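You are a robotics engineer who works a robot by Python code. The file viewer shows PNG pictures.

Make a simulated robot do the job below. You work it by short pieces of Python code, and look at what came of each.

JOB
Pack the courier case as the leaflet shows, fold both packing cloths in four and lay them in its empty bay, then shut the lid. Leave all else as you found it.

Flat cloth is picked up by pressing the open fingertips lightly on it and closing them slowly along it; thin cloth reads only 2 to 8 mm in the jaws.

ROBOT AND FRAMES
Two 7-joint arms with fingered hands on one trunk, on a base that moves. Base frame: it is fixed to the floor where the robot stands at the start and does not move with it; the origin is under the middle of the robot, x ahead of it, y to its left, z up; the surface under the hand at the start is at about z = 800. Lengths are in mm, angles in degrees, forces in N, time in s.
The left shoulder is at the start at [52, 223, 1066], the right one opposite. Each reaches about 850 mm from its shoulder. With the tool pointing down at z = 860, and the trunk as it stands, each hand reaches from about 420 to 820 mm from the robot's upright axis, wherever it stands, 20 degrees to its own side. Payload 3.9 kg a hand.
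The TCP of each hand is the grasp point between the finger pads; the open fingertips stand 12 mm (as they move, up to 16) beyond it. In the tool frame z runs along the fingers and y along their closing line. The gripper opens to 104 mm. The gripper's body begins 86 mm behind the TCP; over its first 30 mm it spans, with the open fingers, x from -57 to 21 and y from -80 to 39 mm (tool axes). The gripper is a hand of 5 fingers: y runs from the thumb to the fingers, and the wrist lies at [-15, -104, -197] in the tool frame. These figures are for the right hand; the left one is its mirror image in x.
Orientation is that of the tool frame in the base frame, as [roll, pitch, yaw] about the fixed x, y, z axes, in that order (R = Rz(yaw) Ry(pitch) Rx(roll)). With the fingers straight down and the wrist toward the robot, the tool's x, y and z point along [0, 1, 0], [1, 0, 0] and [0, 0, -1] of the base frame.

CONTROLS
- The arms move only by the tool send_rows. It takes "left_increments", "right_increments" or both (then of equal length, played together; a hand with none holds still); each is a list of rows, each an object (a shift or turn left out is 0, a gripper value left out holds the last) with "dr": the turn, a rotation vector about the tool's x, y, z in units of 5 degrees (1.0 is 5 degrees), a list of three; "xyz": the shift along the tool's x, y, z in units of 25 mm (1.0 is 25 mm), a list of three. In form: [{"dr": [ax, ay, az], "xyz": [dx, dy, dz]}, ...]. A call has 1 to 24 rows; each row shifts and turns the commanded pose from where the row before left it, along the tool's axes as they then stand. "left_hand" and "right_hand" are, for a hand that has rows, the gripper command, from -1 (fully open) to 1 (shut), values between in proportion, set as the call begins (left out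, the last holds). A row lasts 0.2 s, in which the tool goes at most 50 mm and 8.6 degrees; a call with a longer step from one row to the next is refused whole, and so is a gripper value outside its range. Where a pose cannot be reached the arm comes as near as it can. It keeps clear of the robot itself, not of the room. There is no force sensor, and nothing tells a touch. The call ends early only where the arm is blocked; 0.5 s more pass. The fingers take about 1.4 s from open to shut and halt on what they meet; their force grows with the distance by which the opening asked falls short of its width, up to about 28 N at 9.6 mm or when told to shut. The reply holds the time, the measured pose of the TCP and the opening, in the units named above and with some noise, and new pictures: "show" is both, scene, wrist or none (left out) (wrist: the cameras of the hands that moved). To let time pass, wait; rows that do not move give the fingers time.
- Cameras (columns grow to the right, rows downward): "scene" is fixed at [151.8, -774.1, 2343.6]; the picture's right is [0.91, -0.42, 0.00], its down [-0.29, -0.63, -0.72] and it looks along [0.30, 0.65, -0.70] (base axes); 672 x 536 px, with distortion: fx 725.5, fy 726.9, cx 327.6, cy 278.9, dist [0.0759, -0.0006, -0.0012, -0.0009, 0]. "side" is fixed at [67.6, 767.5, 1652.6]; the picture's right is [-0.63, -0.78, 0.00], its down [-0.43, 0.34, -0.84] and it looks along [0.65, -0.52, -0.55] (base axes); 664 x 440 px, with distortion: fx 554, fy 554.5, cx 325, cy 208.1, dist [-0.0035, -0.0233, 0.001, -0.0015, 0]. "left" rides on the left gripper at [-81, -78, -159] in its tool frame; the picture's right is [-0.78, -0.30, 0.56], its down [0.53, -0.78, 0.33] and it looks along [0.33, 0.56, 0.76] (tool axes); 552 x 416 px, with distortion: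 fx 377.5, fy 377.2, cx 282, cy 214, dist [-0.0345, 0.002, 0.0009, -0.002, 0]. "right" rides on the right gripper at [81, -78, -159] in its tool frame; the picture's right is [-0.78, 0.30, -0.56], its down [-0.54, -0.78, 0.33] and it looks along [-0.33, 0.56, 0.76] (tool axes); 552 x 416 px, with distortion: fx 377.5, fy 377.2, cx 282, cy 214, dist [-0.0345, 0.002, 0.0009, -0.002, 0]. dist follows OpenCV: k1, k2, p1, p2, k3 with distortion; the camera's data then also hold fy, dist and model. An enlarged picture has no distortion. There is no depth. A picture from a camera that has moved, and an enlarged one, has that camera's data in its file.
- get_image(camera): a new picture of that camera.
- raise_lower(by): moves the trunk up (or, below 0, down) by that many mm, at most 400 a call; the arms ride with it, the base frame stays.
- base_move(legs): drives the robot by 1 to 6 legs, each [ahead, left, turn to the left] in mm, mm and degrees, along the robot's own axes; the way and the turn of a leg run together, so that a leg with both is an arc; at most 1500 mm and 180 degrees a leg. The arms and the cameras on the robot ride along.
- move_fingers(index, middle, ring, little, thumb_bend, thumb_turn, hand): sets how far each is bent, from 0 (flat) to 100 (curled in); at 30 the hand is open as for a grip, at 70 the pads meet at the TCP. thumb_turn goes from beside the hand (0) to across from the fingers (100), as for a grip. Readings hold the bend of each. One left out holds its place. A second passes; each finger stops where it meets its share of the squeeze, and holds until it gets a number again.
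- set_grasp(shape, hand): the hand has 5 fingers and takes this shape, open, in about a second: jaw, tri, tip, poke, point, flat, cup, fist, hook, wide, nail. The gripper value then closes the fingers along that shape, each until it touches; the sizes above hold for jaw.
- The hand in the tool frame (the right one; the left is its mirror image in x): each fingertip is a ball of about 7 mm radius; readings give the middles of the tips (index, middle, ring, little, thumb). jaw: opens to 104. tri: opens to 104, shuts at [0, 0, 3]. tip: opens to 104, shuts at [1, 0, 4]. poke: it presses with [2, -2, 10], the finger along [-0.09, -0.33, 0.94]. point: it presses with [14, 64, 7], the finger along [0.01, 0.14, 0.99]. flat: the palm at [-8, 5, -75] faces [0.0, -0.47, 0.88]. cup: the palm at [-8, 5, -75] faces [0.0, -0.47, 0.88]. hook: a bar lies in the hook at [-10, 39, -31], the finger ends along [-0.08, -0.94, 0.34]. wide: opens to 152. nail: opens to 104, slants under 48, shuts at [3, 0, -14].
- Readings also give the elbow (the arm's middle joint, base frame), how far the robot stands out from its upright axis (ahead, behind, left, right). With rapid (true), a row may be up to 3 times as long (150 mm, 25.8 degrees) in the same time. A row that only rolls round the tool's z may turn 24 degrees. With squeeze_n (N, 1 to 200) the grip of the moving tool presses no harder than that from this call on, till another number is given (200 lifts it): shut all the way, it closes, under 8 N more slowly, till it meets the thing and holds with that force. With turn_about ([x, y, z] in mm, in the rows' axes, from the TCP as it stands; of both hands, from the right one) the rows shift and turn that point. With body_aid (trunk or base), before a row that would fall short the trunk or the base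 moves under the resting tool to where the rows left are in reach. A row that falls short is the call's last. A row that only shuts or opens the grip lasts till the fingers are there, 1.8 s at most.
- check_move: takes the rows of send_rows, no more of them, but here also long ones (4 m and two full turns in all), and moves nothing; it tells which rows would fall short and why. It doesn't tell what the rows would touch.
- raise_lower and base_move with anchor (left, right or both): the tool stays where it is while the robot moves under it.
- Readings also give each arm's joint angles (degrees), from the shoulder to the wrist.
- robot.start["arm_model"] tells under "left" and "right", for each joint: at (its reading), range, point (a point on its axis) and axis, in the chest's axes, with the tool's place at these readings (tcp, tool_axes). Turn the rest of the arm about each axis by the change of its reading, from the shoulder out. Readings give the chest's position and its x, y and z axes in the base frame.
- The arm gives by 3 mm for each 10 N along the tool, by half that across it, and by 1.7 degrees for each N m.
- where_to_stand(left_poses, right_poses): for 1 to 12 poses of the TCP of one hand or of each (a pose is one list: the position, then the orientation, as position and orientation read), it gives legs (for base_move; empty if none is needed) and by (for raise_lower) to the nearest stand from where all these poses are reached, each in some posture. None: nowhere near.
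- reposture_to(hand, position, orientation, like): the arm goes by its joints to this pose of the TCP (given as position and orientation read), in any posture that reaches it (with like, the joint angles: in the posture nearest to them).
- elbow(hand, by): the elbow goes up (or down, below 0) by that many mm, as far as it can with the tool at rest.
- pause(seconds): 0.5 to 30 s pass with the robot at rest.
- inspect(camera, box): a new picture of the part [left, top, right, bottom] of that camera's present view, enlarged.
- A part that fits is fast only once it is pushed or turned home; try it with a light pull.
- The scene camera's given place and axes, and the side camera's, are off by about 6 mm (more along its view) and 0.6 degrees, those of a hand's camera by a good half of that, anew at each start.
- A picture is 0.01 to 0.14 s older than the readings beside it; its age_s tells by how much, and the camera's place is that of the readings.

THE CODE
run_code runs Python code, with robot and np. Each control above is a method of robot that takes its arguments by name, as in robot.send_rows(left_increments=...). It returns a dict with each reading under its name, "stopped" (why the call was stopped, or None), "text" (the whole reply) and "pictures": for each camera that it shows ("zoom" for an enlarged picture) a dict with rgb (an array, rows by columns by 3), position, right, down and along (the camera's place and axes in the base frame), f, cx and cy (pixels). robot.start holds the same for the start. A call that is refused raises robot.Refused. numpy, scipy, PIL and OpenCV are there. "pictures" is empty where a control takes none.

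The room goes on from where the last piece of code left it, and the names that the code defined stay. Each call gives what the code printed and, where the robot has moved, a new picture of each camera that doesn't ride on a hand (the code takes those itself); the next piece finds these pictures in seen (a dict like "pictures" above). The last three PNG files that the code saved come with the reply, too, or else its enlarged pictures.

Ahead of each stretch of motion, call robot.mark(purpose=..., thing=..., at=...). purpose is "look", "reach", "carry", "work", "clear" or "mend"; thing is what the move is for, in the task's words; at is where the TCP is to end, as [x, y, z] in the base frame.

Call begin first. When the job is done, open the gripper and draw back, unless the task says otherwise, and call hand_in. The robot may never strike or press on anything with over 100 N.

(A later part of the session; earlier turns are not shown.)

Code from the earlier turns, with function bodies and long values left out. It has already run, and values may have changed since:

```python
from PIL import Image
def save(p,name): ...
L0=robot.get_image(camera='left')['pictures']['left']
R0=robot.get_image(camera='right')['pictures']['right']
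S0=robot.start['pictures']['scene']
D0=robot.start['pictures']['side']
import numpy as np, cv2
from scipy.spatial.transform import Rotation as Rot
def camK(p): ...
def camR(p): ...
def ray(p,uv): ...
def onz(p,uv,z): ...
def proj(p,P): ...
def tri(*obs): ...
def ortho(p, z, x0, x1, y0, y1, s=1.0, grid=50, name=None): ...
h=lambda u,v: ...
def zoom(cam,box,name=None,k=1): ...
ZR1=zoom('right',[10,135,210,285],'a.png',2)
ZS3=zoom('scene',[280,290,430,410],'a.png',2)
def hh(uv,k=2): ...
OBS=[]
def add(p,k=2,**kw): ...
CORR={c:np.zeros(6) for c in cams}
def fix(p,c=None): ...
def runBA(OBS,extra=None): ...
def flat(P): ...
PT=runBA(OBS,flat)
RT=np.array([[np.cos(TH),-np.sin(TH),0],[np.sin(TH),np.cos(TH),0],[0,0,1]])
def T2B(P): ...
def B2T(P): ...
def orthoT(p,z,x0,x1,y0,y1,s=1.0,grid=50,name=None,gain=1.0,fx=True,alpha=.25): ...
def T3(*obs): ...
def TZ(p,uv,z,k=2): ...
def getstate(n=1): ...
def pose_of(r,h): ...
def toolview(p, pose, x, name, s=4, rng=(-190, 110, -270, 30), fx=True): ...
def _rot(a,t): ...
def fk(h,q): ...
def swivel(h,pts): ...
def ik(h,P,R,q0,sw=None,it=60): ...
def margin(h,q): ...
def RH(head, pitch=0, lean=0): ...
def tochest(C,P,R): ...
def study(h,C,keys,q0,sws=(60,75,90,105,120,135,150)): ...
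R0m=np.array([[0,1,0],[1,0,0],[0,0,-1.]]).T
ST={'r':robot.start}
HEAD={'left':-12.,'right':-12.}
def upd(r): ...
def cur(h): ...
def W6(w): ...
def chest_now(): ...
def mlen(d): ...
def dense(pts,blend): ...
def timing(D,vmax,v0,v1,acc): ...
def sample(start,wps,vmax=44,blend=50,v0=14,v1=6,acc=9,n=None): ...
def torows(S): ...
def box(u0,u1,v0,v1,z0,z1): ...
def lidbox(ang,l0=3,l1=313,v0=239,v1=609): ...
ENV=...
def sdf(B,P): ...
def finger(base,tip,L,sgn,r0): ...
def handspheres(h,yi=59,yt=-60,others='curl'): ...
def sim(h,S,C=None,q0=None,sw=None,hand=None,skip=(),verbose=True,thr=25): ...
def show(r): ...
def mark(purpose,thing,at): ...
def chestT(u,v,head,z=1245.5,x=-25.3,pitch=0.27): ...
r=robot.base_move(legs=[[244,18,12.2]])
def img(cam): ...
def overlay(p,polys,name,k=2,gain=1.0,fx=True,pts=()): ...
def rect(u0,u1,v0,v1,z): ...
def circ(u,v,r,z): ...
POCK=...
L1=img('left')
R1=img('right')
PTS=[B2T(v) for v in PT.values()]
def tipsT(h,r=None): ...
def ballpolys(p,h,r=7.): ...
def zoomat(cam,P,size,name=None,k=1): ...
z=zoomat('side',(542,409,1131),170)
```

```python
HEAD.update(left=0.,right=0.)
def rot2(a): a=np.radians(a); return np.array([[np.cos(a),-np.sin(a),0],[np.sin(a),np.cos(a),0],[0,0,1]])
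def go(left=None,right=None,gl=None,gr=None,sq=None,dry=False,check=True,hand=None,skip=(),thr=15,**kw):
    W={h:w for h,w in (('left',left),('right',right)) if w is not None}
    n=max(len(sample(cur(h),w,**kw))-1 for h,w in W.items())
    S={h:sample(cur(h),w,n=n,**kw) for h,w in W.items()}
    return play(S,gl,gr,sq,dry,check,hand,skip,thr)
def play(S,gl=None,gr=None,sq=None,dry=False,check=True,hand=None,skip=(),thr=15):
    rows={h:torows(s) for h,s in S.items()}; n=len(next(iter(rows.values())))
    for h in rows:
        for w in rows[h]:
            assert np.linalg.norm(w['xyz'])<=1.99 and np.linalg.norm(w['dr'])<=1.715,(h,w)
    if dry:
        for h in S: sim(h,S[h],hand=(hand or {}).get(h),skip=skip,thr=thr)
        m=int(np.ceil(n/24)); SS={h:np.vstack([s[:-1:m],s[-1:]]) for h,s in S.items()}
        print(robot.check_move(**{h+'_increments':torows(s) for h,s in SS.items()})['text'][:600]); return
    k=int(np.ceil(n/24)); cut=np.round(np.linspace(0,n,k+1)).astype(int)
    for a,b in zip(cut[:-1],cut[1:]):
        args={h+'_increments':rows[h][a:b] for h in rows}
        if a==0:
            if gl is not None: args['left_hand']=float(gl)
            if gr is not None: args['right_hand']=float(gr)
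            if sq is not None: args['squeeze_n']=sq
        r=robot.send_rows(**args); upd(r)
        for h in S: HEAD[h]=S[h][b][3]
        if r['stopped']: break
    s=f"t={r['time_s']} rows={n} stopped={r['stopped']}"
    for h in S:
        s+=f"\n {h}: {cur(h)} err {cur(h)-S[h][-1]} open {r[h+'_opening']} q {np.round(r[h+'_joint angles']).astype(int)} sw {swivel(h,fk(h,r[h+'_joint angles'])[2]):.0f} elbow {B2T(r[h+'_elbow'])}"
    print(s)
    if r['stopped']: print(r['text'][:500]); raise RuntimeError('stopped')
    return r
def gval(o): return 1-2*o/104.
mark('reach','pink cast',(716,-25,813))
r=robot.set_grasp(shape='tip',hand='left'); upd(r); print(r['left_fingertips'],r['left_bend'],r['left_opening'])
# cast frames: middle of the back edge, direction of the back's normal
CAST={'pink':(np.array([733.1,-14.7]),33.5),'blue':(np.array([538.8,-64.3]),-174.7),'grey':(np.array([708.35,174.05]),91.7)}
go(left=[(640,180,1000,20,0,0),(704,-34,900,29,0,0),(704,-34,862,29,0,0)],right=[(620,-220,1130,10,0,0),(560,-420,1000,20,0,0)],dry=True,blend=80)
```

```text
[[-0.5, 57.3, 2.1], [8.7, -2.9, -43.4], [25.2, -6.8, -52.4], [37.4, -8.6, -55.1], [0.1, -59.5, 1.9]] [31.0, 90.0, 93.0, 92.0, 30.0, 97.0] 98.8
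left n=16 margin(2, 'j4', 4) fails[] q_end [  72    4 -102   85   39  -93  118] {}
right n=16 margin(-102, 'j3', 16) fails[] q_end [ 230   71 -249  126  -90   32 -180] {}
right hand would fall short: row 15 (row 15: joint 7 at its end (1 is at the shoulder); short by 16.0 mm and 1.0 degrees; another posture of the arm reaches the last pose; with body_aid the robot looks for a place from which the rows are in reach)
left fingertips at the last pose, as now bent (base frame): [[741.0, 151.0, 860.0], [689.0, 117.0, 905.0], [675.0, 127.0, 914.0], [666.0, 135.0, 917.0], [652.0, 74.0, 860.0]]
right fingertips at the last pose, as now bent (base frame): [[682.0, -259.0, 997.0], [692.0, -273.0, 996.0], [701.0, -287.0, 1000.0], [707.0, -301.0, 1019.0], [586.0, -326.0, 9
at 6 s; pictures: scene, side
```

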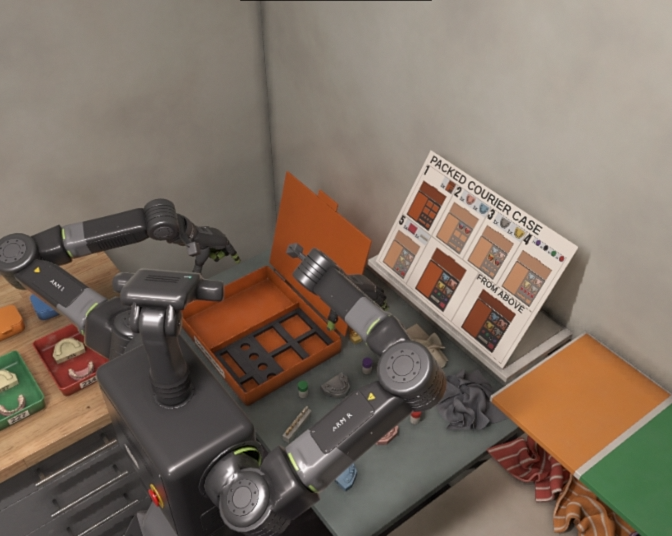

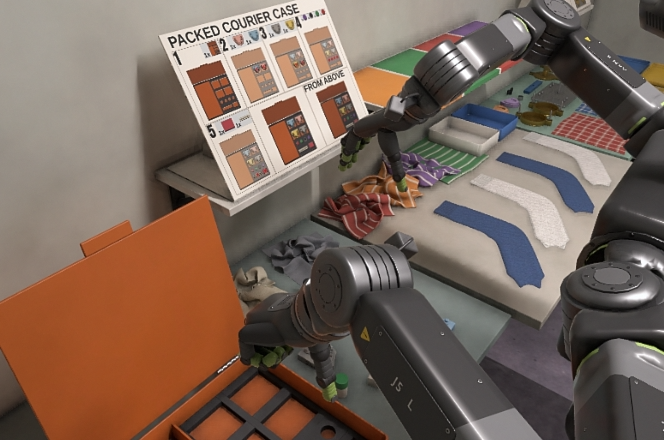

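```python
def simq(h,qa,qb,n=20,hand=None):
    C=chest_now(); HS_,N=hand or handspheres(h,others='jaw')
    for t in np.linspace(0,1,n):
        q=qa+(qb-qa)*t; p,R,pts,_=fk(h,q); P=C[1]@p+C[0]; R=C[1]@R; pts=pts@C[1].T+C[0]
        X=np.vstack([np.c_[HS_[:,:3]@R.T+P,HS_[:,3]],np.r_[pts[3],68]])
        d={n:(sdf(B,X[:,:3])-X[:,3]).min() for n,B in ENV.items()}; k=min(d,key=d.get)
        print(round(t,2),P,R[:,2].round(1),'elbow',pts[3],k,round(d[k]))
qr=np.array(ST['r']['right_joint angles'])
PARK=np.array([600,-400,1020,0,0,0.])
for sw in (50,70):
    qb,e=ik('right',*tochest(chest_now(),*W6(PARK)),np.array([40,60,-40,115,50,-64,27.]),sw); print(sw,qb,e)
simq('right',qr,qb,12)
```

```text
50 [ -5.9  53.   24.7 129.9  54.5 -89.6  18.8] 5.621425752823462e-05
70 [-22.   68.7  29.  129.9  60.1 -73.8  29. ] 7.33090130303707e-06
0.0 [ 675.2   48.4 1191.1] [-0.  0. -1.] elbow [ 545.4 -269.2 1393. ] shelf 125
0.09 [ 599.8  115.2 1186.3] [-0.4  0.5 -0.8] elbow [ 565.2 -299.1 1328.2] shelf 181
0.18 [ 557.5  143.6 1250.4] [-0.6  0.8 -0.2] elbow [ 567.9 -329.2 1261.6] cshelf 158
0.27 [ 572.9  119.9 1336.2] [-0.5  0.8  0.4] elbow [ 553.8 -359.1 1198.2] cshelf 152
0.36 [ 635.6   48.  1395.4] [-0.   0.6  0.8] elbow [ 524.5 -388.3 1142.6] cshelf 167
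0.45 [ 713.8  -54.8 1401.8] [0.5 0.3 0.8] elbow [ 483.1 -416.5 1098.6] cshelf 95
0.55 [ 775.5 -165.5 1356.5] [0.8 0.  0.6] elbow [ 433.6 -443.1 1069.2] cshelf 59
0.64 [ 801.8 -264.3 1278.6] [ 1.  -0.2  0.1] elbow [ 380.9 -467.7 1055.7] cshelf 79
0.73 [ 789.5 -338.5 1191.5] [ 0.9 -0.3 -0.3] elbow [ 330.1 -490.  1058.1] cshelf -3
0.82 [ 745.4 -383.6 1113.5] [ 0.7 -0.2 -0.7] elbow [ 285.9 -509.5 1074.5] cshelf -18
0.91 [ 679.4 -401.9 1054.9] [ 0.4 -0.1 -0.9] elbow [ 252.1 -525.9 1101.8] cshelf 40
1.0 [ 600. -400. 1020.] [ 0.  0. -1.] elbow [ 231.3 -539.  1135.7] cshelf 121
at 6 s; pictures: none, as the robot has not moved
```

```python
def qpath(h,qa,qb,n=21):
    C=chest_now(); HS_,N=handspheres(h,others='jaw'); Ps=[];dm=999
    for t in np.linspace(0,1,n):
        q=qa+(qb-qa)*t; p,R,pts,_=fk(h,q); P=C[1]@p+C[0]; R=C[1]@R; pts=pts@C[1].T+C[0]; Ps.append(P)
        X=np.vstack([np.c_[HS_[:,:3]@R.T+P,HS_[:,3]],np.r_[pts[3],68]])
        dm=min(dm,min((sdf(B,X[:,:3])-X[:,3]).min() for n,B in ENV.items()))
    Ps=np.array(Ps); a,b=Ps[0],Ps[-1]; t=np.clip((Ps-a)@(b-a)/((b-a)@(b-a)),0,1)
    return dm,np.linalg.norm(Ps-a-t[:,None]*(b-a),axis=1).max(),min(a[2],b[2])-Ps[:,2].min()
out=[]
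for u in (350,450,550):
  for v in (-400,-520,-620):
    for z in (980,1080):
      for hd in (-40,0,40,70):
        for sw in (45,75):
          w=np.array([u,v,z,hd,0,0.]); qb,e=ik('right',*tochest(chest_now(),*W6(w)),np.array([10,60,0,115,50,-64,27.]),sw)
          if e<1e-3 and margin('right',qb).min()>12: out.append((*qpath('right',qr,qb,13),w,sw,qb))
out.sort(key=lambda o:-min(o[0],130)+max(o[1]-190,0)*2+np.abs(o[5]-qr).max()*.2)
for o in out[:12]: print(np.round(o[:3]),o[3],o[4],o[5])
```

```text
[-16. 250.   0.] [ 550. -520.  980.  -40.    0.    0.] 75 [-45.8  62.5  46.1 126.9  42.3 -77.6  56.9]
[ -7. 264.   0.] [ 550. -520.  980.    0.    0.    0.] 75 [-51.8  59.7  55.7 116.7  72.8 -60.7   1.4]
[-19. 265.   0.] [ 550. -620.  980.  -40.    0.    0.] 75 [-49.   62.6  54.  109.3  50.8 -67.6  40.1]
[-18. 278.   0.] [ 550. -400.  980.   40.    0.    0.] 75 [-41.4  65.   42.7 122.   90.2 -65.  -28.5]
[-22. 286.  17.] [ 550. -620.  980.    0.    0.    0.] 75 [-50.5  63.4  58.   95.9  85.3 -60.3 -18.9]
[-20. 306.  22.] [ 550. -520.  980.   40.    0.    0.] 75 [-43.8  66.3  50.   99.9 102.2 -71.7 -51.3]
[  1. 320.   0.] [ 550. -520.  980.  -40.    0.    0.] 45 [-17.2  42.9  38.4 126.9  32.2 -94.5  34.9]
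[-19. 308.  10.] [ 550. -400.  980.   70.    0.    0.] 75 [-25.1  70.4  27.8 110.7 105.6 -77.9 -60.4]
[-17. 319.  17.] [ 550. -400. 1080.   70.    0.    0.] 75 [-36.   79.3  49.7 111.7 116.7 -83.3 -53.6]
[-10. 329.   0.] [ 550. -400.  980.   40.    0.    0.] 45 [-13.6  45.   35.9 122.   77.7 -91.9 -31.4]
[ -7. 340.   0.] [ 550. -520.  980.    0.    0.    0.] 45 [-20.5  44.1  48.  116.7  61.5 -85.   -9.3]
[  1. 346.   0.] [ 550. -620.  980.  -40.    0.    0.] 45 [-17.5  47.1  46.6 109.3  38.8 -85.6  21.8]
at 6 s; pictures: none, as the robot has not moved
```

```python
def castgrip(m,a,yi=46.,z=813.,depth=60.):
    # TCP pose so that the index ball (centre at tool y=yi) touches the back face
    d=np.array([np.cos(np.radians(a)),np.sin(np.radians(a))]); c=m+d*(6.5-yi); return np.array([c[0],c[1],z,a,0,0])
def up(w,dz): w=np.array(w,float).copy(); w[2]+=dz; return w
gp=castgrip(*CAST['pink']); print(gp)
go(left=[(640,180,1000,20,0,0),up(gp,80),up(gp,45)],right=[(620,-260,1150,-28,0,0),(480,-540,1100,-65,0,0)],dry=True,blend=80)
```

```text
[700.2 -36.5 813.   33.5   0.    0. ]
left n=18 margin(2, 'j4', 5) fails[] q_end [  72    2 -102   83   41  -95  122] {}
right n=18 margin(-86, 'j3', 18) fails[] q_end [ 229   55 -233  134 -112   72  -89] {}
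every row is in reach
left fingertips at the last pose, as now bent (base frame): [[734.0, 150.0, 856.0], [685.0, 113.0, 901.0], [671.0, 121.0, 910.0], [662.0, 129.0, 913.0], [652.0, 67.0, 856.0]]
right fingertips at the last pose, as now bent (base frame): [[623.0, -472.0, 1097.0], [610.0, -483.0, 1096.0], [596.0, -493.0, 1100.0], [583.0, -500.0, 1119.0], [548.0, -382.0, 1098.0]]
at 6 s; pictures: scene, side
```

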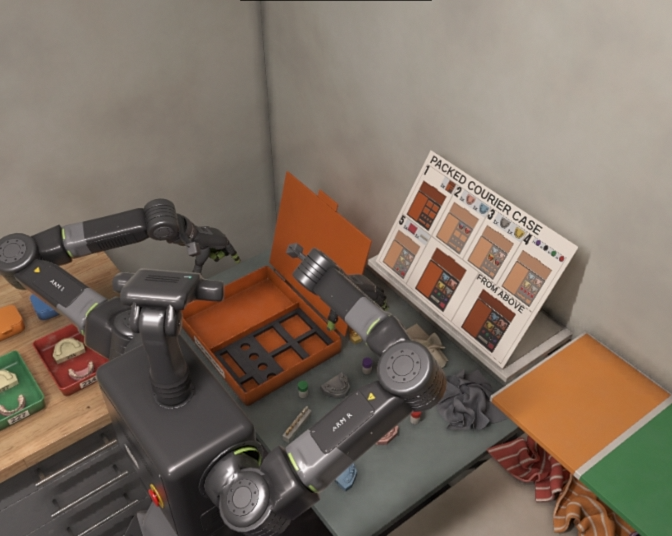

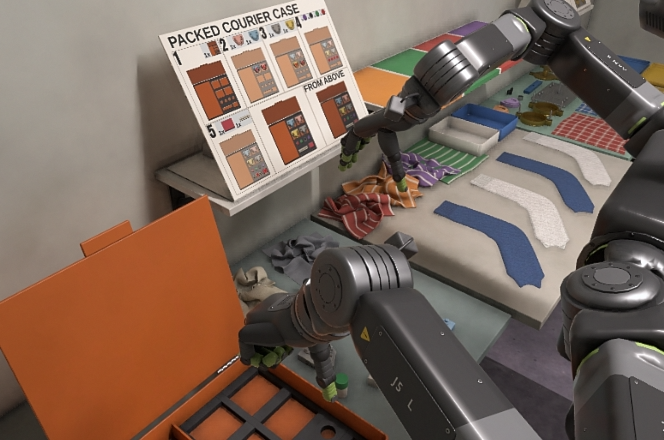

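```python
mark('reach','pink cast',gp)
r=go(left=[(665,200,985,20,0,0),up(gp,80),up(gp,40)],right=[(620,-260,1150,-28,0,0),(480,-540,1100,-65,0,0)],blend=80)
print(r['left_fingertips'],r['left_bend'])
def castpoly(m,a,z=814):
    d=np.array([np.cos(np.radians(a)),np.sin(np.radians(a))]); e=np.array([-d[1],d[0]])
    return [np.r_[m+e*x-d*y,z] for x,y in ((-35.7,0),(35.7,0),(37.8,19.8),(22.3,51.2),(0,60.1),(-22.3,51.2),(-37.8,19.8))]
p=img('left'); overlay(p,[castpoly(*CAST['pink'])]+ballpolys(p,'left'),'a.png')
```

```text
t=11.2 rows=18 stopped=None
 left: [701.5 -38.6 852.3  33.3   0.4   0. ] err [ 1.3 -2.1 -0.7 -0.2  0.4  0. ] open 98.4 q [  56    3  -83   83   20 -103  107] sw 63 elbow [ 524.3  212.8 1057.8]
 right: [ 482.3 -540.6 1097.8  -64.8   -0.3   -0. ] err [ 2.3 -0.6 -2.2  0.2 -0.3 -0. ] open 103.7 q [ 115  114  -95  134 -123  104 -104] sw 73 elbow [ 152.7 -537.4 1197. ]
[[-0.5, 57.3, 2.1], [8.7, -3.2, -46.9], [25.7, -6.0, -55.1], [36.6, -7.9, -62.5], [0.4, -60.3, 2.1]] [31.0, 93.0, 95.0, 96.0, 30.0, 97.0]
at 11 s; pictures: scene, side, a.png
```

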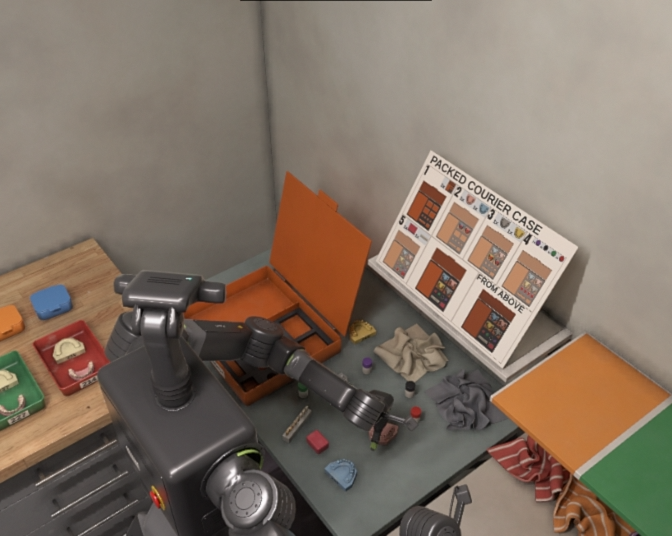

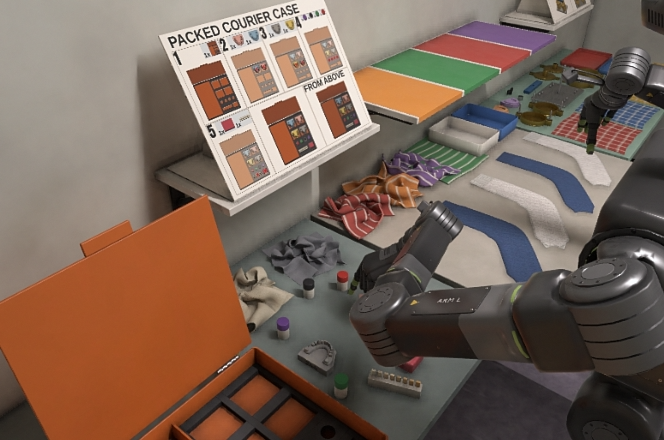

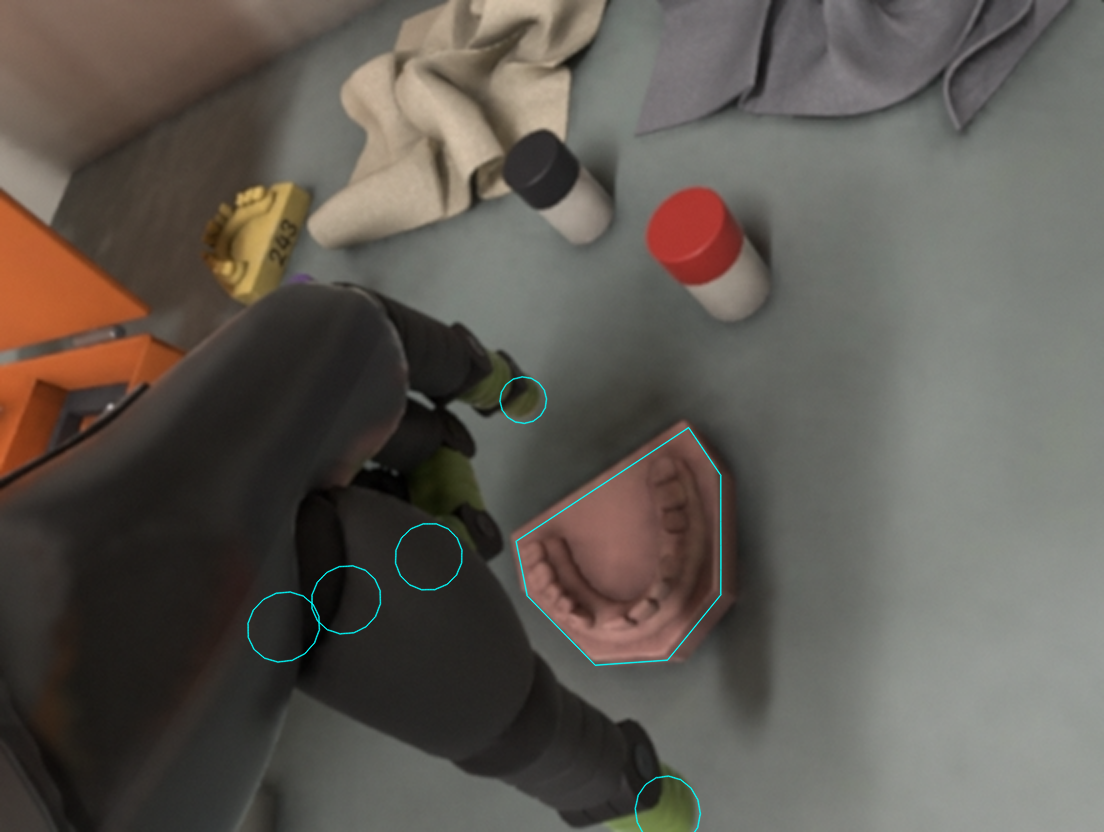

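```python
L2=p
ZL4=zoom('left',[230,165,410,345],'a.png',2)
ZL5=zoom('left',[90,30,400,190],'b.png',2)
print(L2['position'],ZL4['position'],ZL5['position'])
P,R=pose_of(ST['r'],'left'); print(P+R@np.array([-81,-78,-159]))
```

```text
[ 695.9   -4.5 1012.4] [ 695.9   -4.5 1012.4] [ 695.9   -4.5 1012.4]
[ 696.1   -5.1 1010.8]
at 11 s; pictures: a.png, b.png
```

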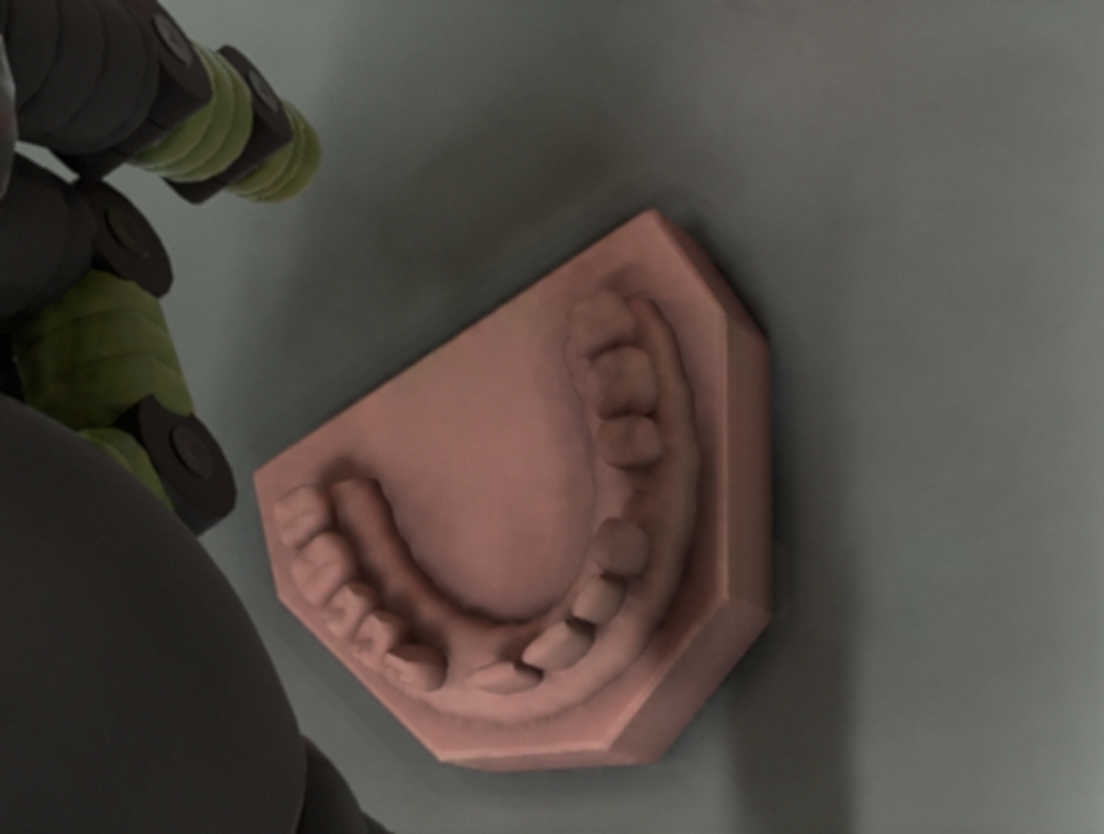

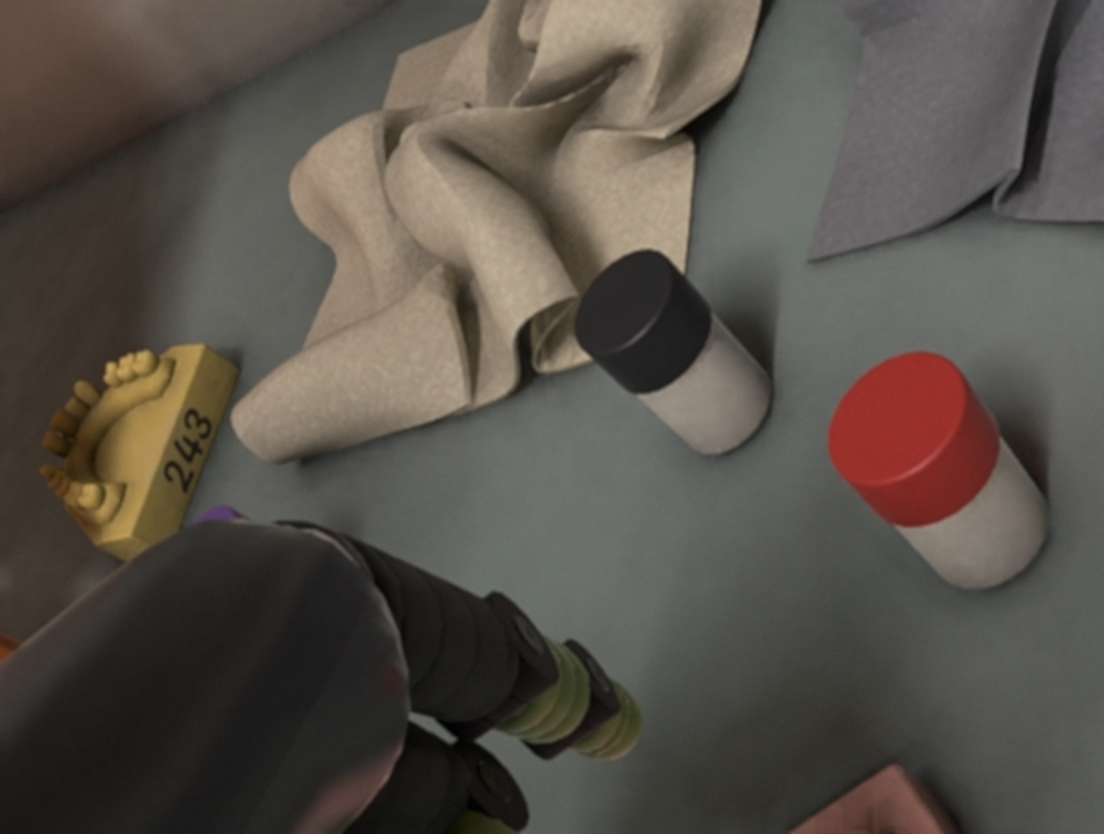

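```python
add(ZL4,pL=(253,474),pR=(652,208),pT=(607,750),pTb=(657,762))
add(ZL5,vk=(624,303),vr=(899,419),gc=(807,261),yN=(139,536),yF=(204,345))
add(ZS3,yF=(861,367))
add(R1,yF=(177,264),pL=(306,654),pR=(406,639),gF=(107,494),gN=(34,600),bc=(376,452),vp=(212,426),vr=(454,574),vk=(399,478))
ZL6=None
PT=runBA(OBS,flat)
np.set_printoptions(precision=2); print(CORR); np.set_printoptions(precision=1)
for n in ('pL','pR','pT','pTb','vr','vk','vp','vg','yN','yF','gF','gN','bL','bR','PFR','PNL','YNL','hp'): print(n,B2T(PT[n]))
print([TZ(ZL4,p,814) for p in ((253,474),(652,208),(727,314),(724,599),(607,750),(443,760),(279,596))])
def camintool(p,r,h):
    P,R=pose_of(r,h); return R.T@(np.array(p['position'])-P), R.T@camR(p).T
CT={'left':camintool(L0,robot.start,'left'),'right':camintool(R0,robot.start,'right')}; print(CT['left'][0],CT['right'][0])
def tool_from_pic(p):
    t,Rc=CT[p['cam']]; R=camR(p).T@Rc.T; return B2T(np.array(p['position'])-R@t),RT.T@R
def w_from(P,R,h):
    a=Rot.from_matrix(R@R0m.T).as_euler('ZXY',degrees=True); return np.r_[P,a[0]+360*np.round((HEAD[h]-a[0])/360),-a[2],a[1]]
print(w_from(*tool_from_pic(L2),'left'),cur('left'))
```

```text
res gc right [-3.1 -2.1]
res vp left [-2.3  0.5]
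res PFR left [-1.7 -1. ]
res BFR left [-1.  -1.3]
res YFL left [-1.5 -2.6]
res vg left [-1.9 -2. ]
res gN left [ 1.9 -0.5]
res yN left [-3.2 -0.1]
{'scene': array([-1.03, -1.56,  0.36, -0.24,  0.27, -0.09]), 'side': array([ 1.9 ,  0.43, -2.27, -0.38, -0.19,  0.32]), 'left': array([ 2.04,  1.88, -1.11, -0.31,  0.13, -0.09]), 'right': array([ 1.83, -1.76,  1.94, -0.29,  0.07,  0.32])}
pL [714.7  14.5 815.3]
pR [754.4 -45.  815.7]
pT [684.5 -49.1 815.4]
pTb [684.5 -48.9 801.2]
vr [806.8 -50.4 842.1]
vk [849.8  19.3 842.3]
vp [809.3 146.6 842.4]
vg [627.  186.1 842. ]
yN [842.9 240.4 814.9]
yF [912.9 233.3 816.1]
gF [744.7 174.6 814.9]
gN [673.4 172.2 815. ]
bL [536.8 -30.2 815.1]
bR [ 543.9 -101.4  815.2]
PFR [774.7 253.8 816.8]
PNL [710.3 333.2 817.1]
YNL [625.4 425.7 817. ]
hp [587.3 273.9 817. ]
[array([715. ,  15.8, 814. ]), array([755.2, -44. , 814. ]), array([740.2, -56.9, 814. ]), array([704.1, -61.2, 814. ]), array([684.4, -48.4, 814. ]), array([679.8, -25.3, 814. ]), array([697.8,   6.5, 814. ])]
[ -81.3  -79.3 -159.1] [  81.7  -78.6 -157.5]
[702.4 -37.4 853.6  33.3   0.3  -0.1] [701.5 -38.6 852.3  33.3   0.4   0. ]
at 11 s; pictures: none, as the robot has not moved
```

```python
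CT={'left':(np.array([-81.,-78.3,-159]),CT['left'][1]),'right':(np.array([81.,-78.3,-159]),CT['right'][1])}
def fing(h='left',**kw):
    r=robot.move_fingers(hand=h,**kw); upd(r); t=np.array(r[h+'_fingertips'])
    print('t',r['time_s'],'stopped',r['stopped'],'index',t[0],'middle',t[1],'thumb',t[4],'bend',r[h+'_bend'],'open',r[h+'_opening'],'pose',cur(h)); return r
CAST['pink']=(np.array([734.7,-15.0]),33.8)
r=fing(index=36,thumb_bend=50)
z=zoomat('scene',cur('left')[:3]+[0,0,30],90); overlay(z,ballpolys(z,'left'),'a.png',k=2,gain=1.4)
p=img('left'); overlay(p,[castpoly(*CAST['pink'],815.3)]+ballpolys(p,'left'),'b.png',gain=1.3)
print(w_from(*tool_from_pic(p),'left'))
```

```text
t 12.3 stopped None index [-6.8 51.   4.3] middle [  8.7  -3.2 -46.9] thumb [ -4.1 -34.7   2.6] bend [36.0, 93.0, 95.0, 96.0, 48.0, 98.0] open 71.6 pose [701.6 -38.6 852.3  33.3   0.4   0. ]
[701.8 -38.2 853.7  33.3   0.3  -0.1]
at 12 s; pictures: scene, side, a.png, b.png
```

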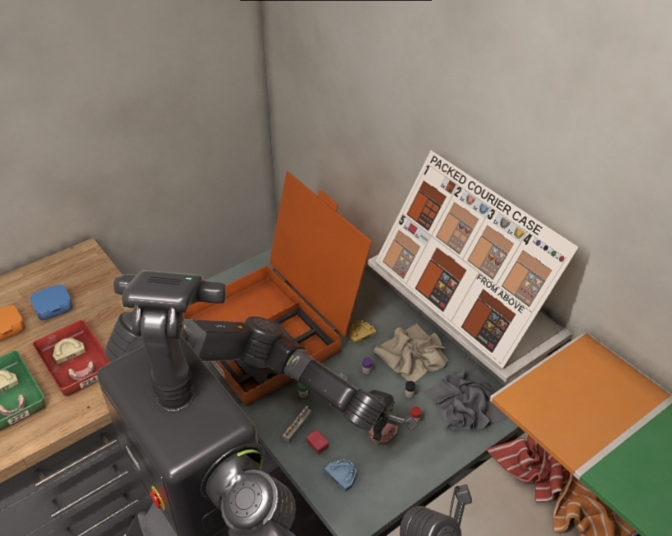

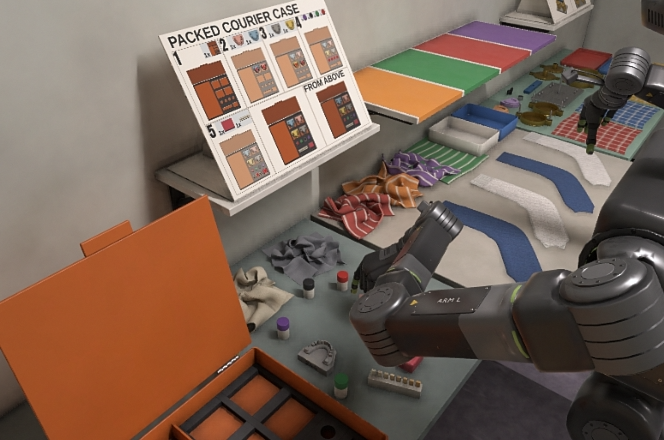

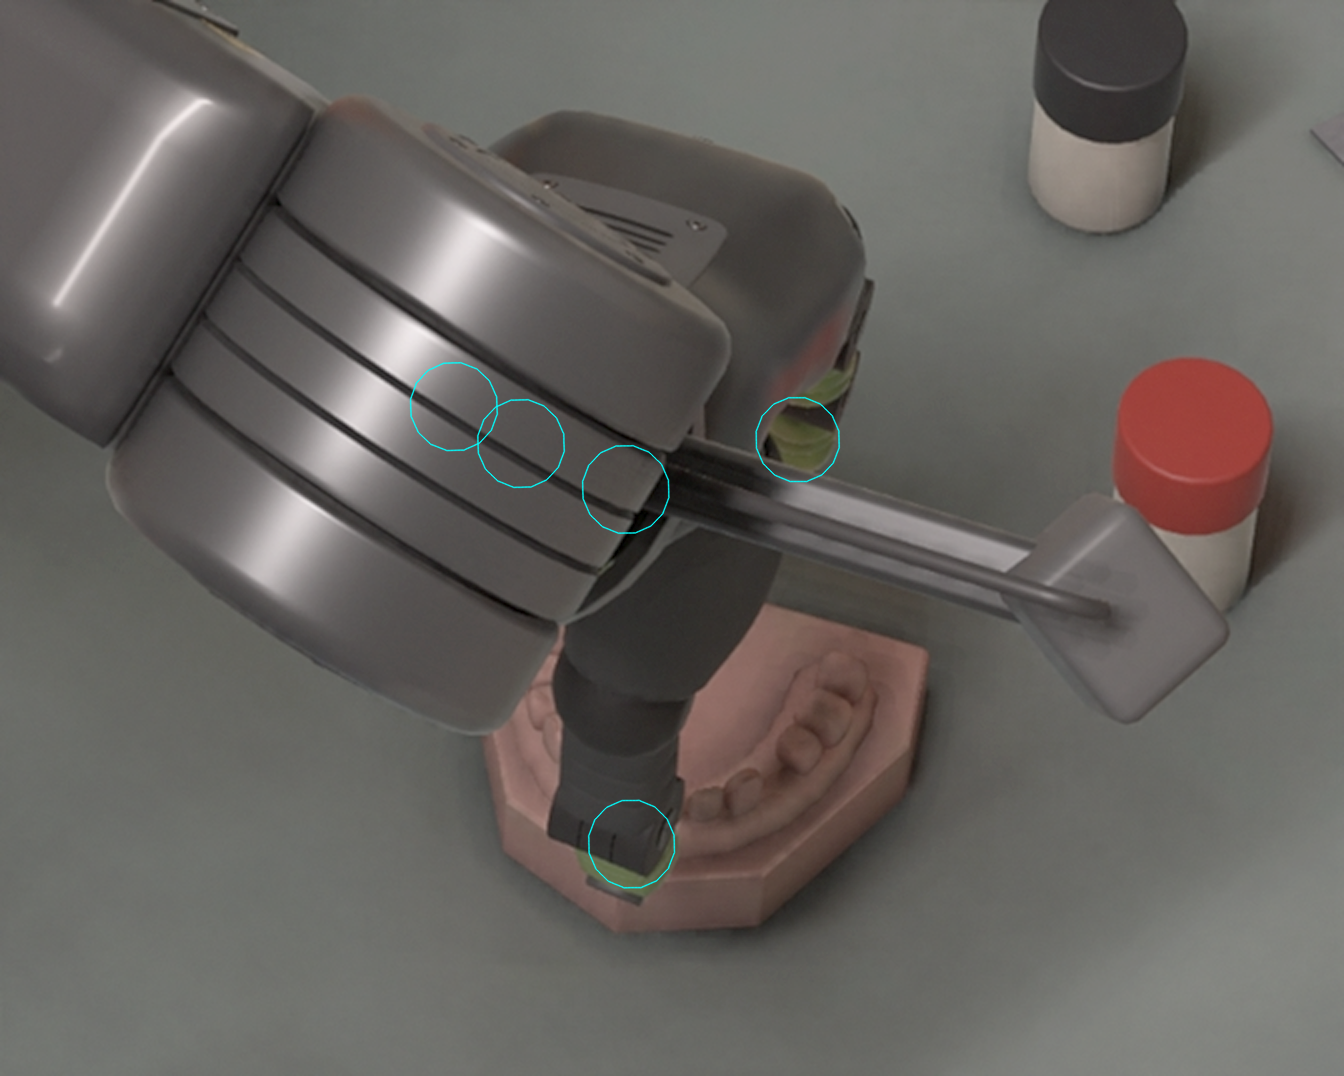

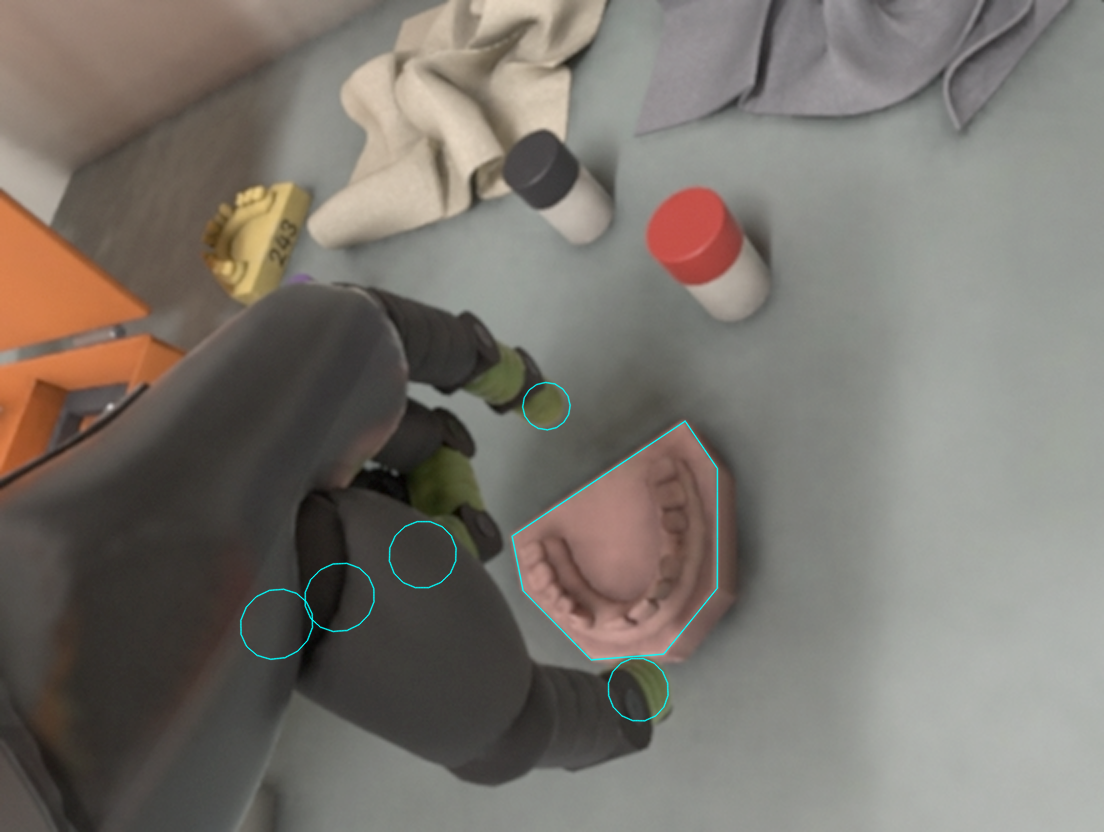

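```python
ADJ={'left':np.zeros(6),'right':np.zeros(6)}
_cur=cur
def look(h):
    p=img(h); d=w_from(*tool_from_pic(p),h)-_cur(h); ADJ[h]=d*.5; ADJ[h+'_r']=ST['r'][h+'_position']; print('cam-read',d); return p
def cur(h):
    return _cur(h)+(ADJ[h] if np.allclose(ADJ.get(h+'_r',0),ST['r'][h+'_position'],atol=.25) else 0)
def castgrip(m,a,yi=51.,xt=-4.2,gap=5.,z=814.):
    # left hand: tool x = heading+90
    d=np.array([np.cos(np.radians(a)),np.sin(np.radians(a))]); e=np.array([-d[1],d[0]])
    c=m+d*(6.3+gap-yi)-e*xt; return np.array([c[0],c[1],z,a,0,0])
p=look('left')
gp=castgrip(*CAST['pink']); print(gp)
r=go(left=[up(gp,22),gp],sq=15,vmax=16,v0=10,v1=5)
p=look('left'); overlay(p,[castpoly(*CAST['pink'],815.3)]+ballpolys(p,'left'),'a.png',gain=1.3); print(tipsT('left')[[0,4]])
z=zoomat('scene',cur('left')[:3]+[0,0,10],80); overlay(z,[castpoly(*CAST['pink'],815.3)],'b.png',k=2,gain=1.4)
```

```text
cam-read [ 0.2  0.4  1.4  0.  -0.1 -0.1]
[699.4 -33.6 814.   33.8   0.    0. ]
t=13.3 rows=3 stopped=None
 left: [698.2 -33.1 813.6  33.8  -0.2  -0.1] err [-1.2  0.5 -0.4  0.  -0.2 -0.1] open 71.5 q [ 52   3 -84  79  17 -98 108] sw 62 elbow [ 514.   210.1 1043.4]
cam-read [ 0.8  0.7  0.3 -0.1  0.2 -0.1]
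[[743.7  -9.8 809.5]
 [671.6 -55.8 811.1]]
at 13 s; pictures: scene, side, a.png, b.png
```

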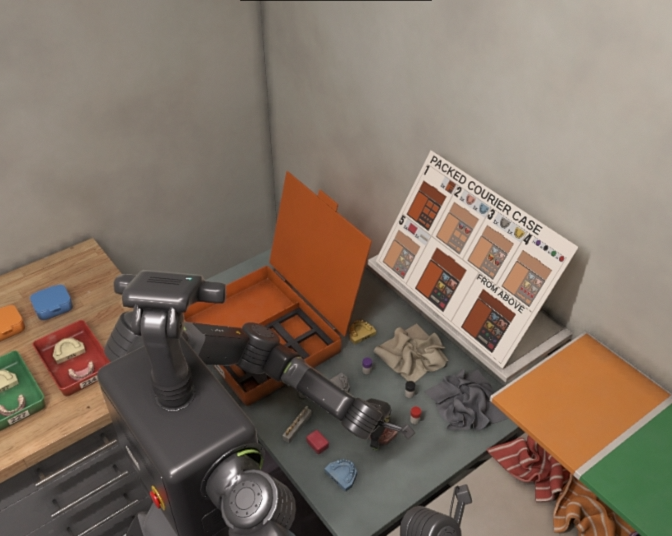

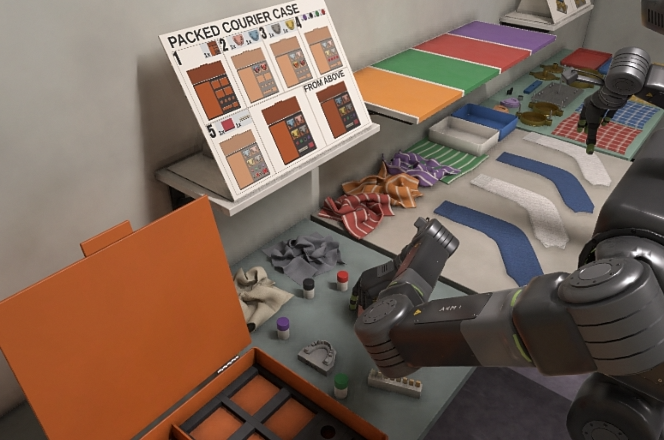

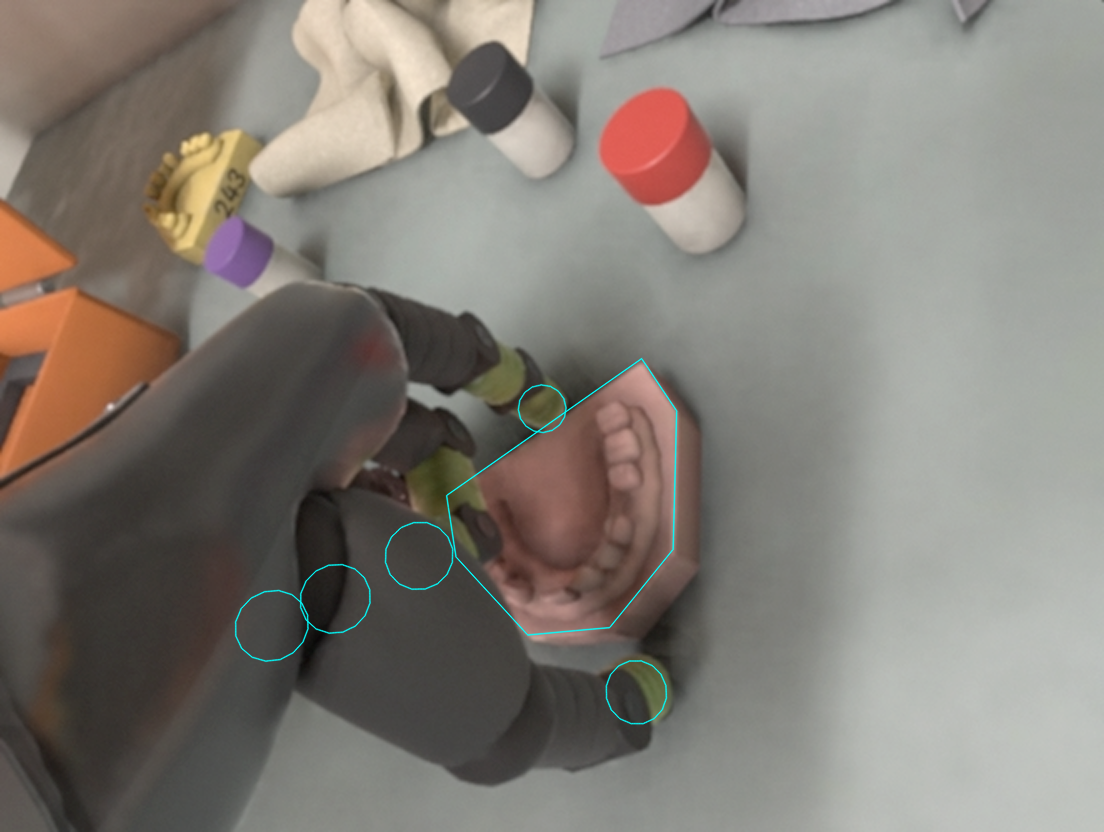

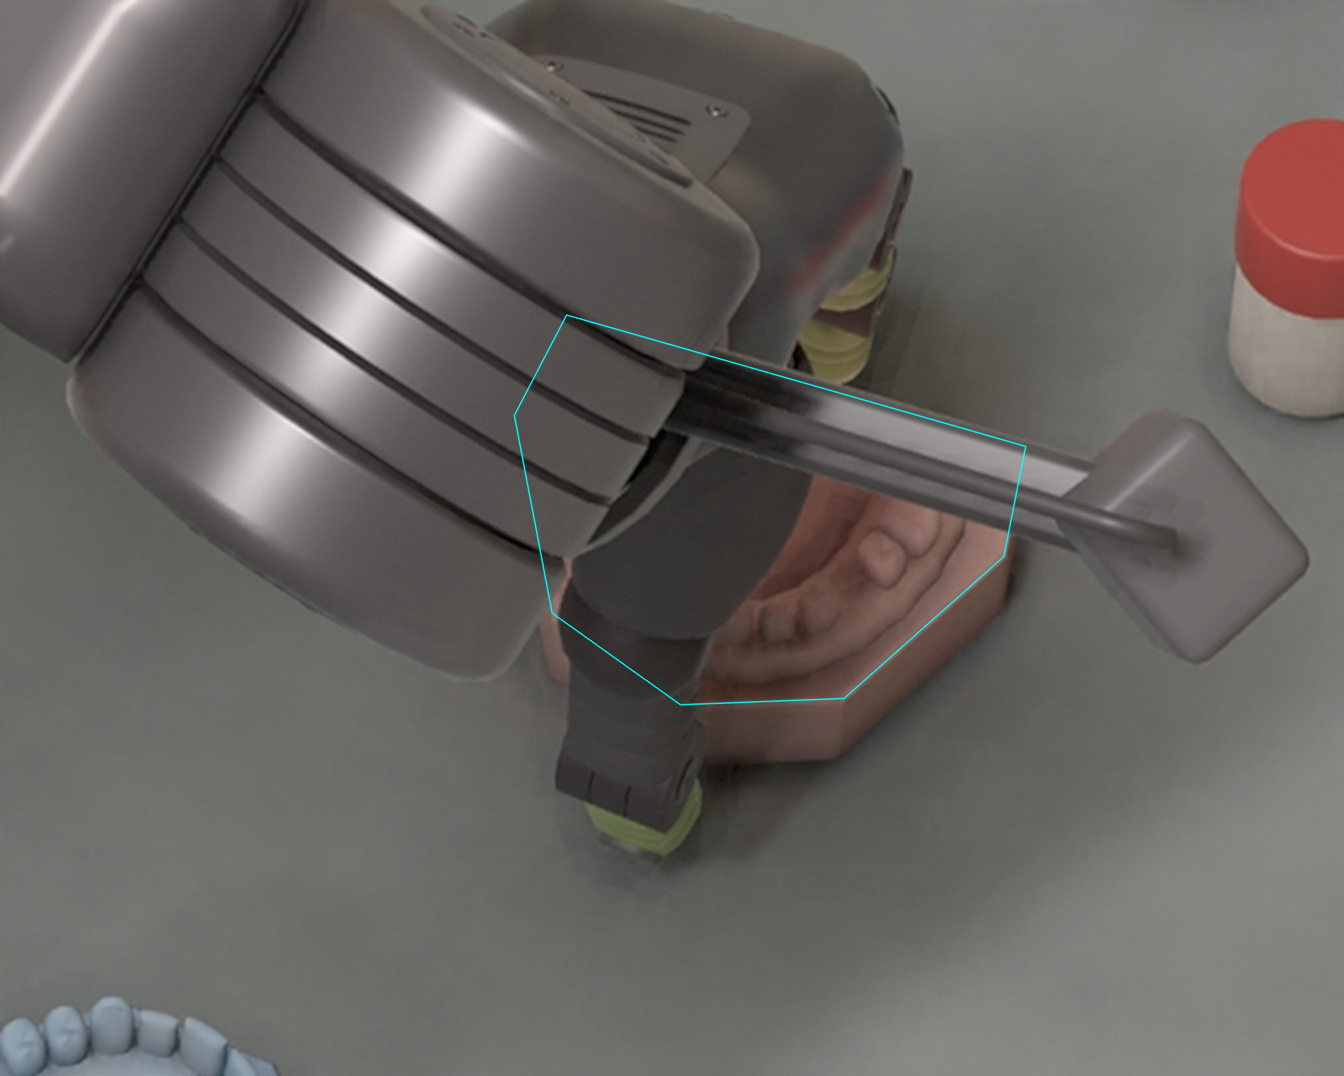

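```python
r=fing(index=45,thumb_bend=62)
p=look('left'); 
z=zoom('left',[200,150,420,380]); overlay(z,[castpoly(*CAST['pink'],815.3)]+ballpolys(z,'left'),'a.png',gain=1.3); print(tipsT('left')[[0,4]])
```

```text
t 14.4 stopped None index [-6.9 51.4  3.3] middle [  8.7  -3.2 -46.9] thumb [ -1.8 -19.    3.9] bend [36.0, 93.0, 95.0, 96.0, 64.0, 100.0] open 55.8 pose [698.4 -31.8 815.6  33.8  -0.2  -0.1]
cam-read [ 0.  -1.1 -1.5 -0.1  0.1 -0.2]
[[744.9  -8.9 812.1]
 [683.6 -43.9 811.8]]
at 14 s; pictures: scene, side, a.png
```

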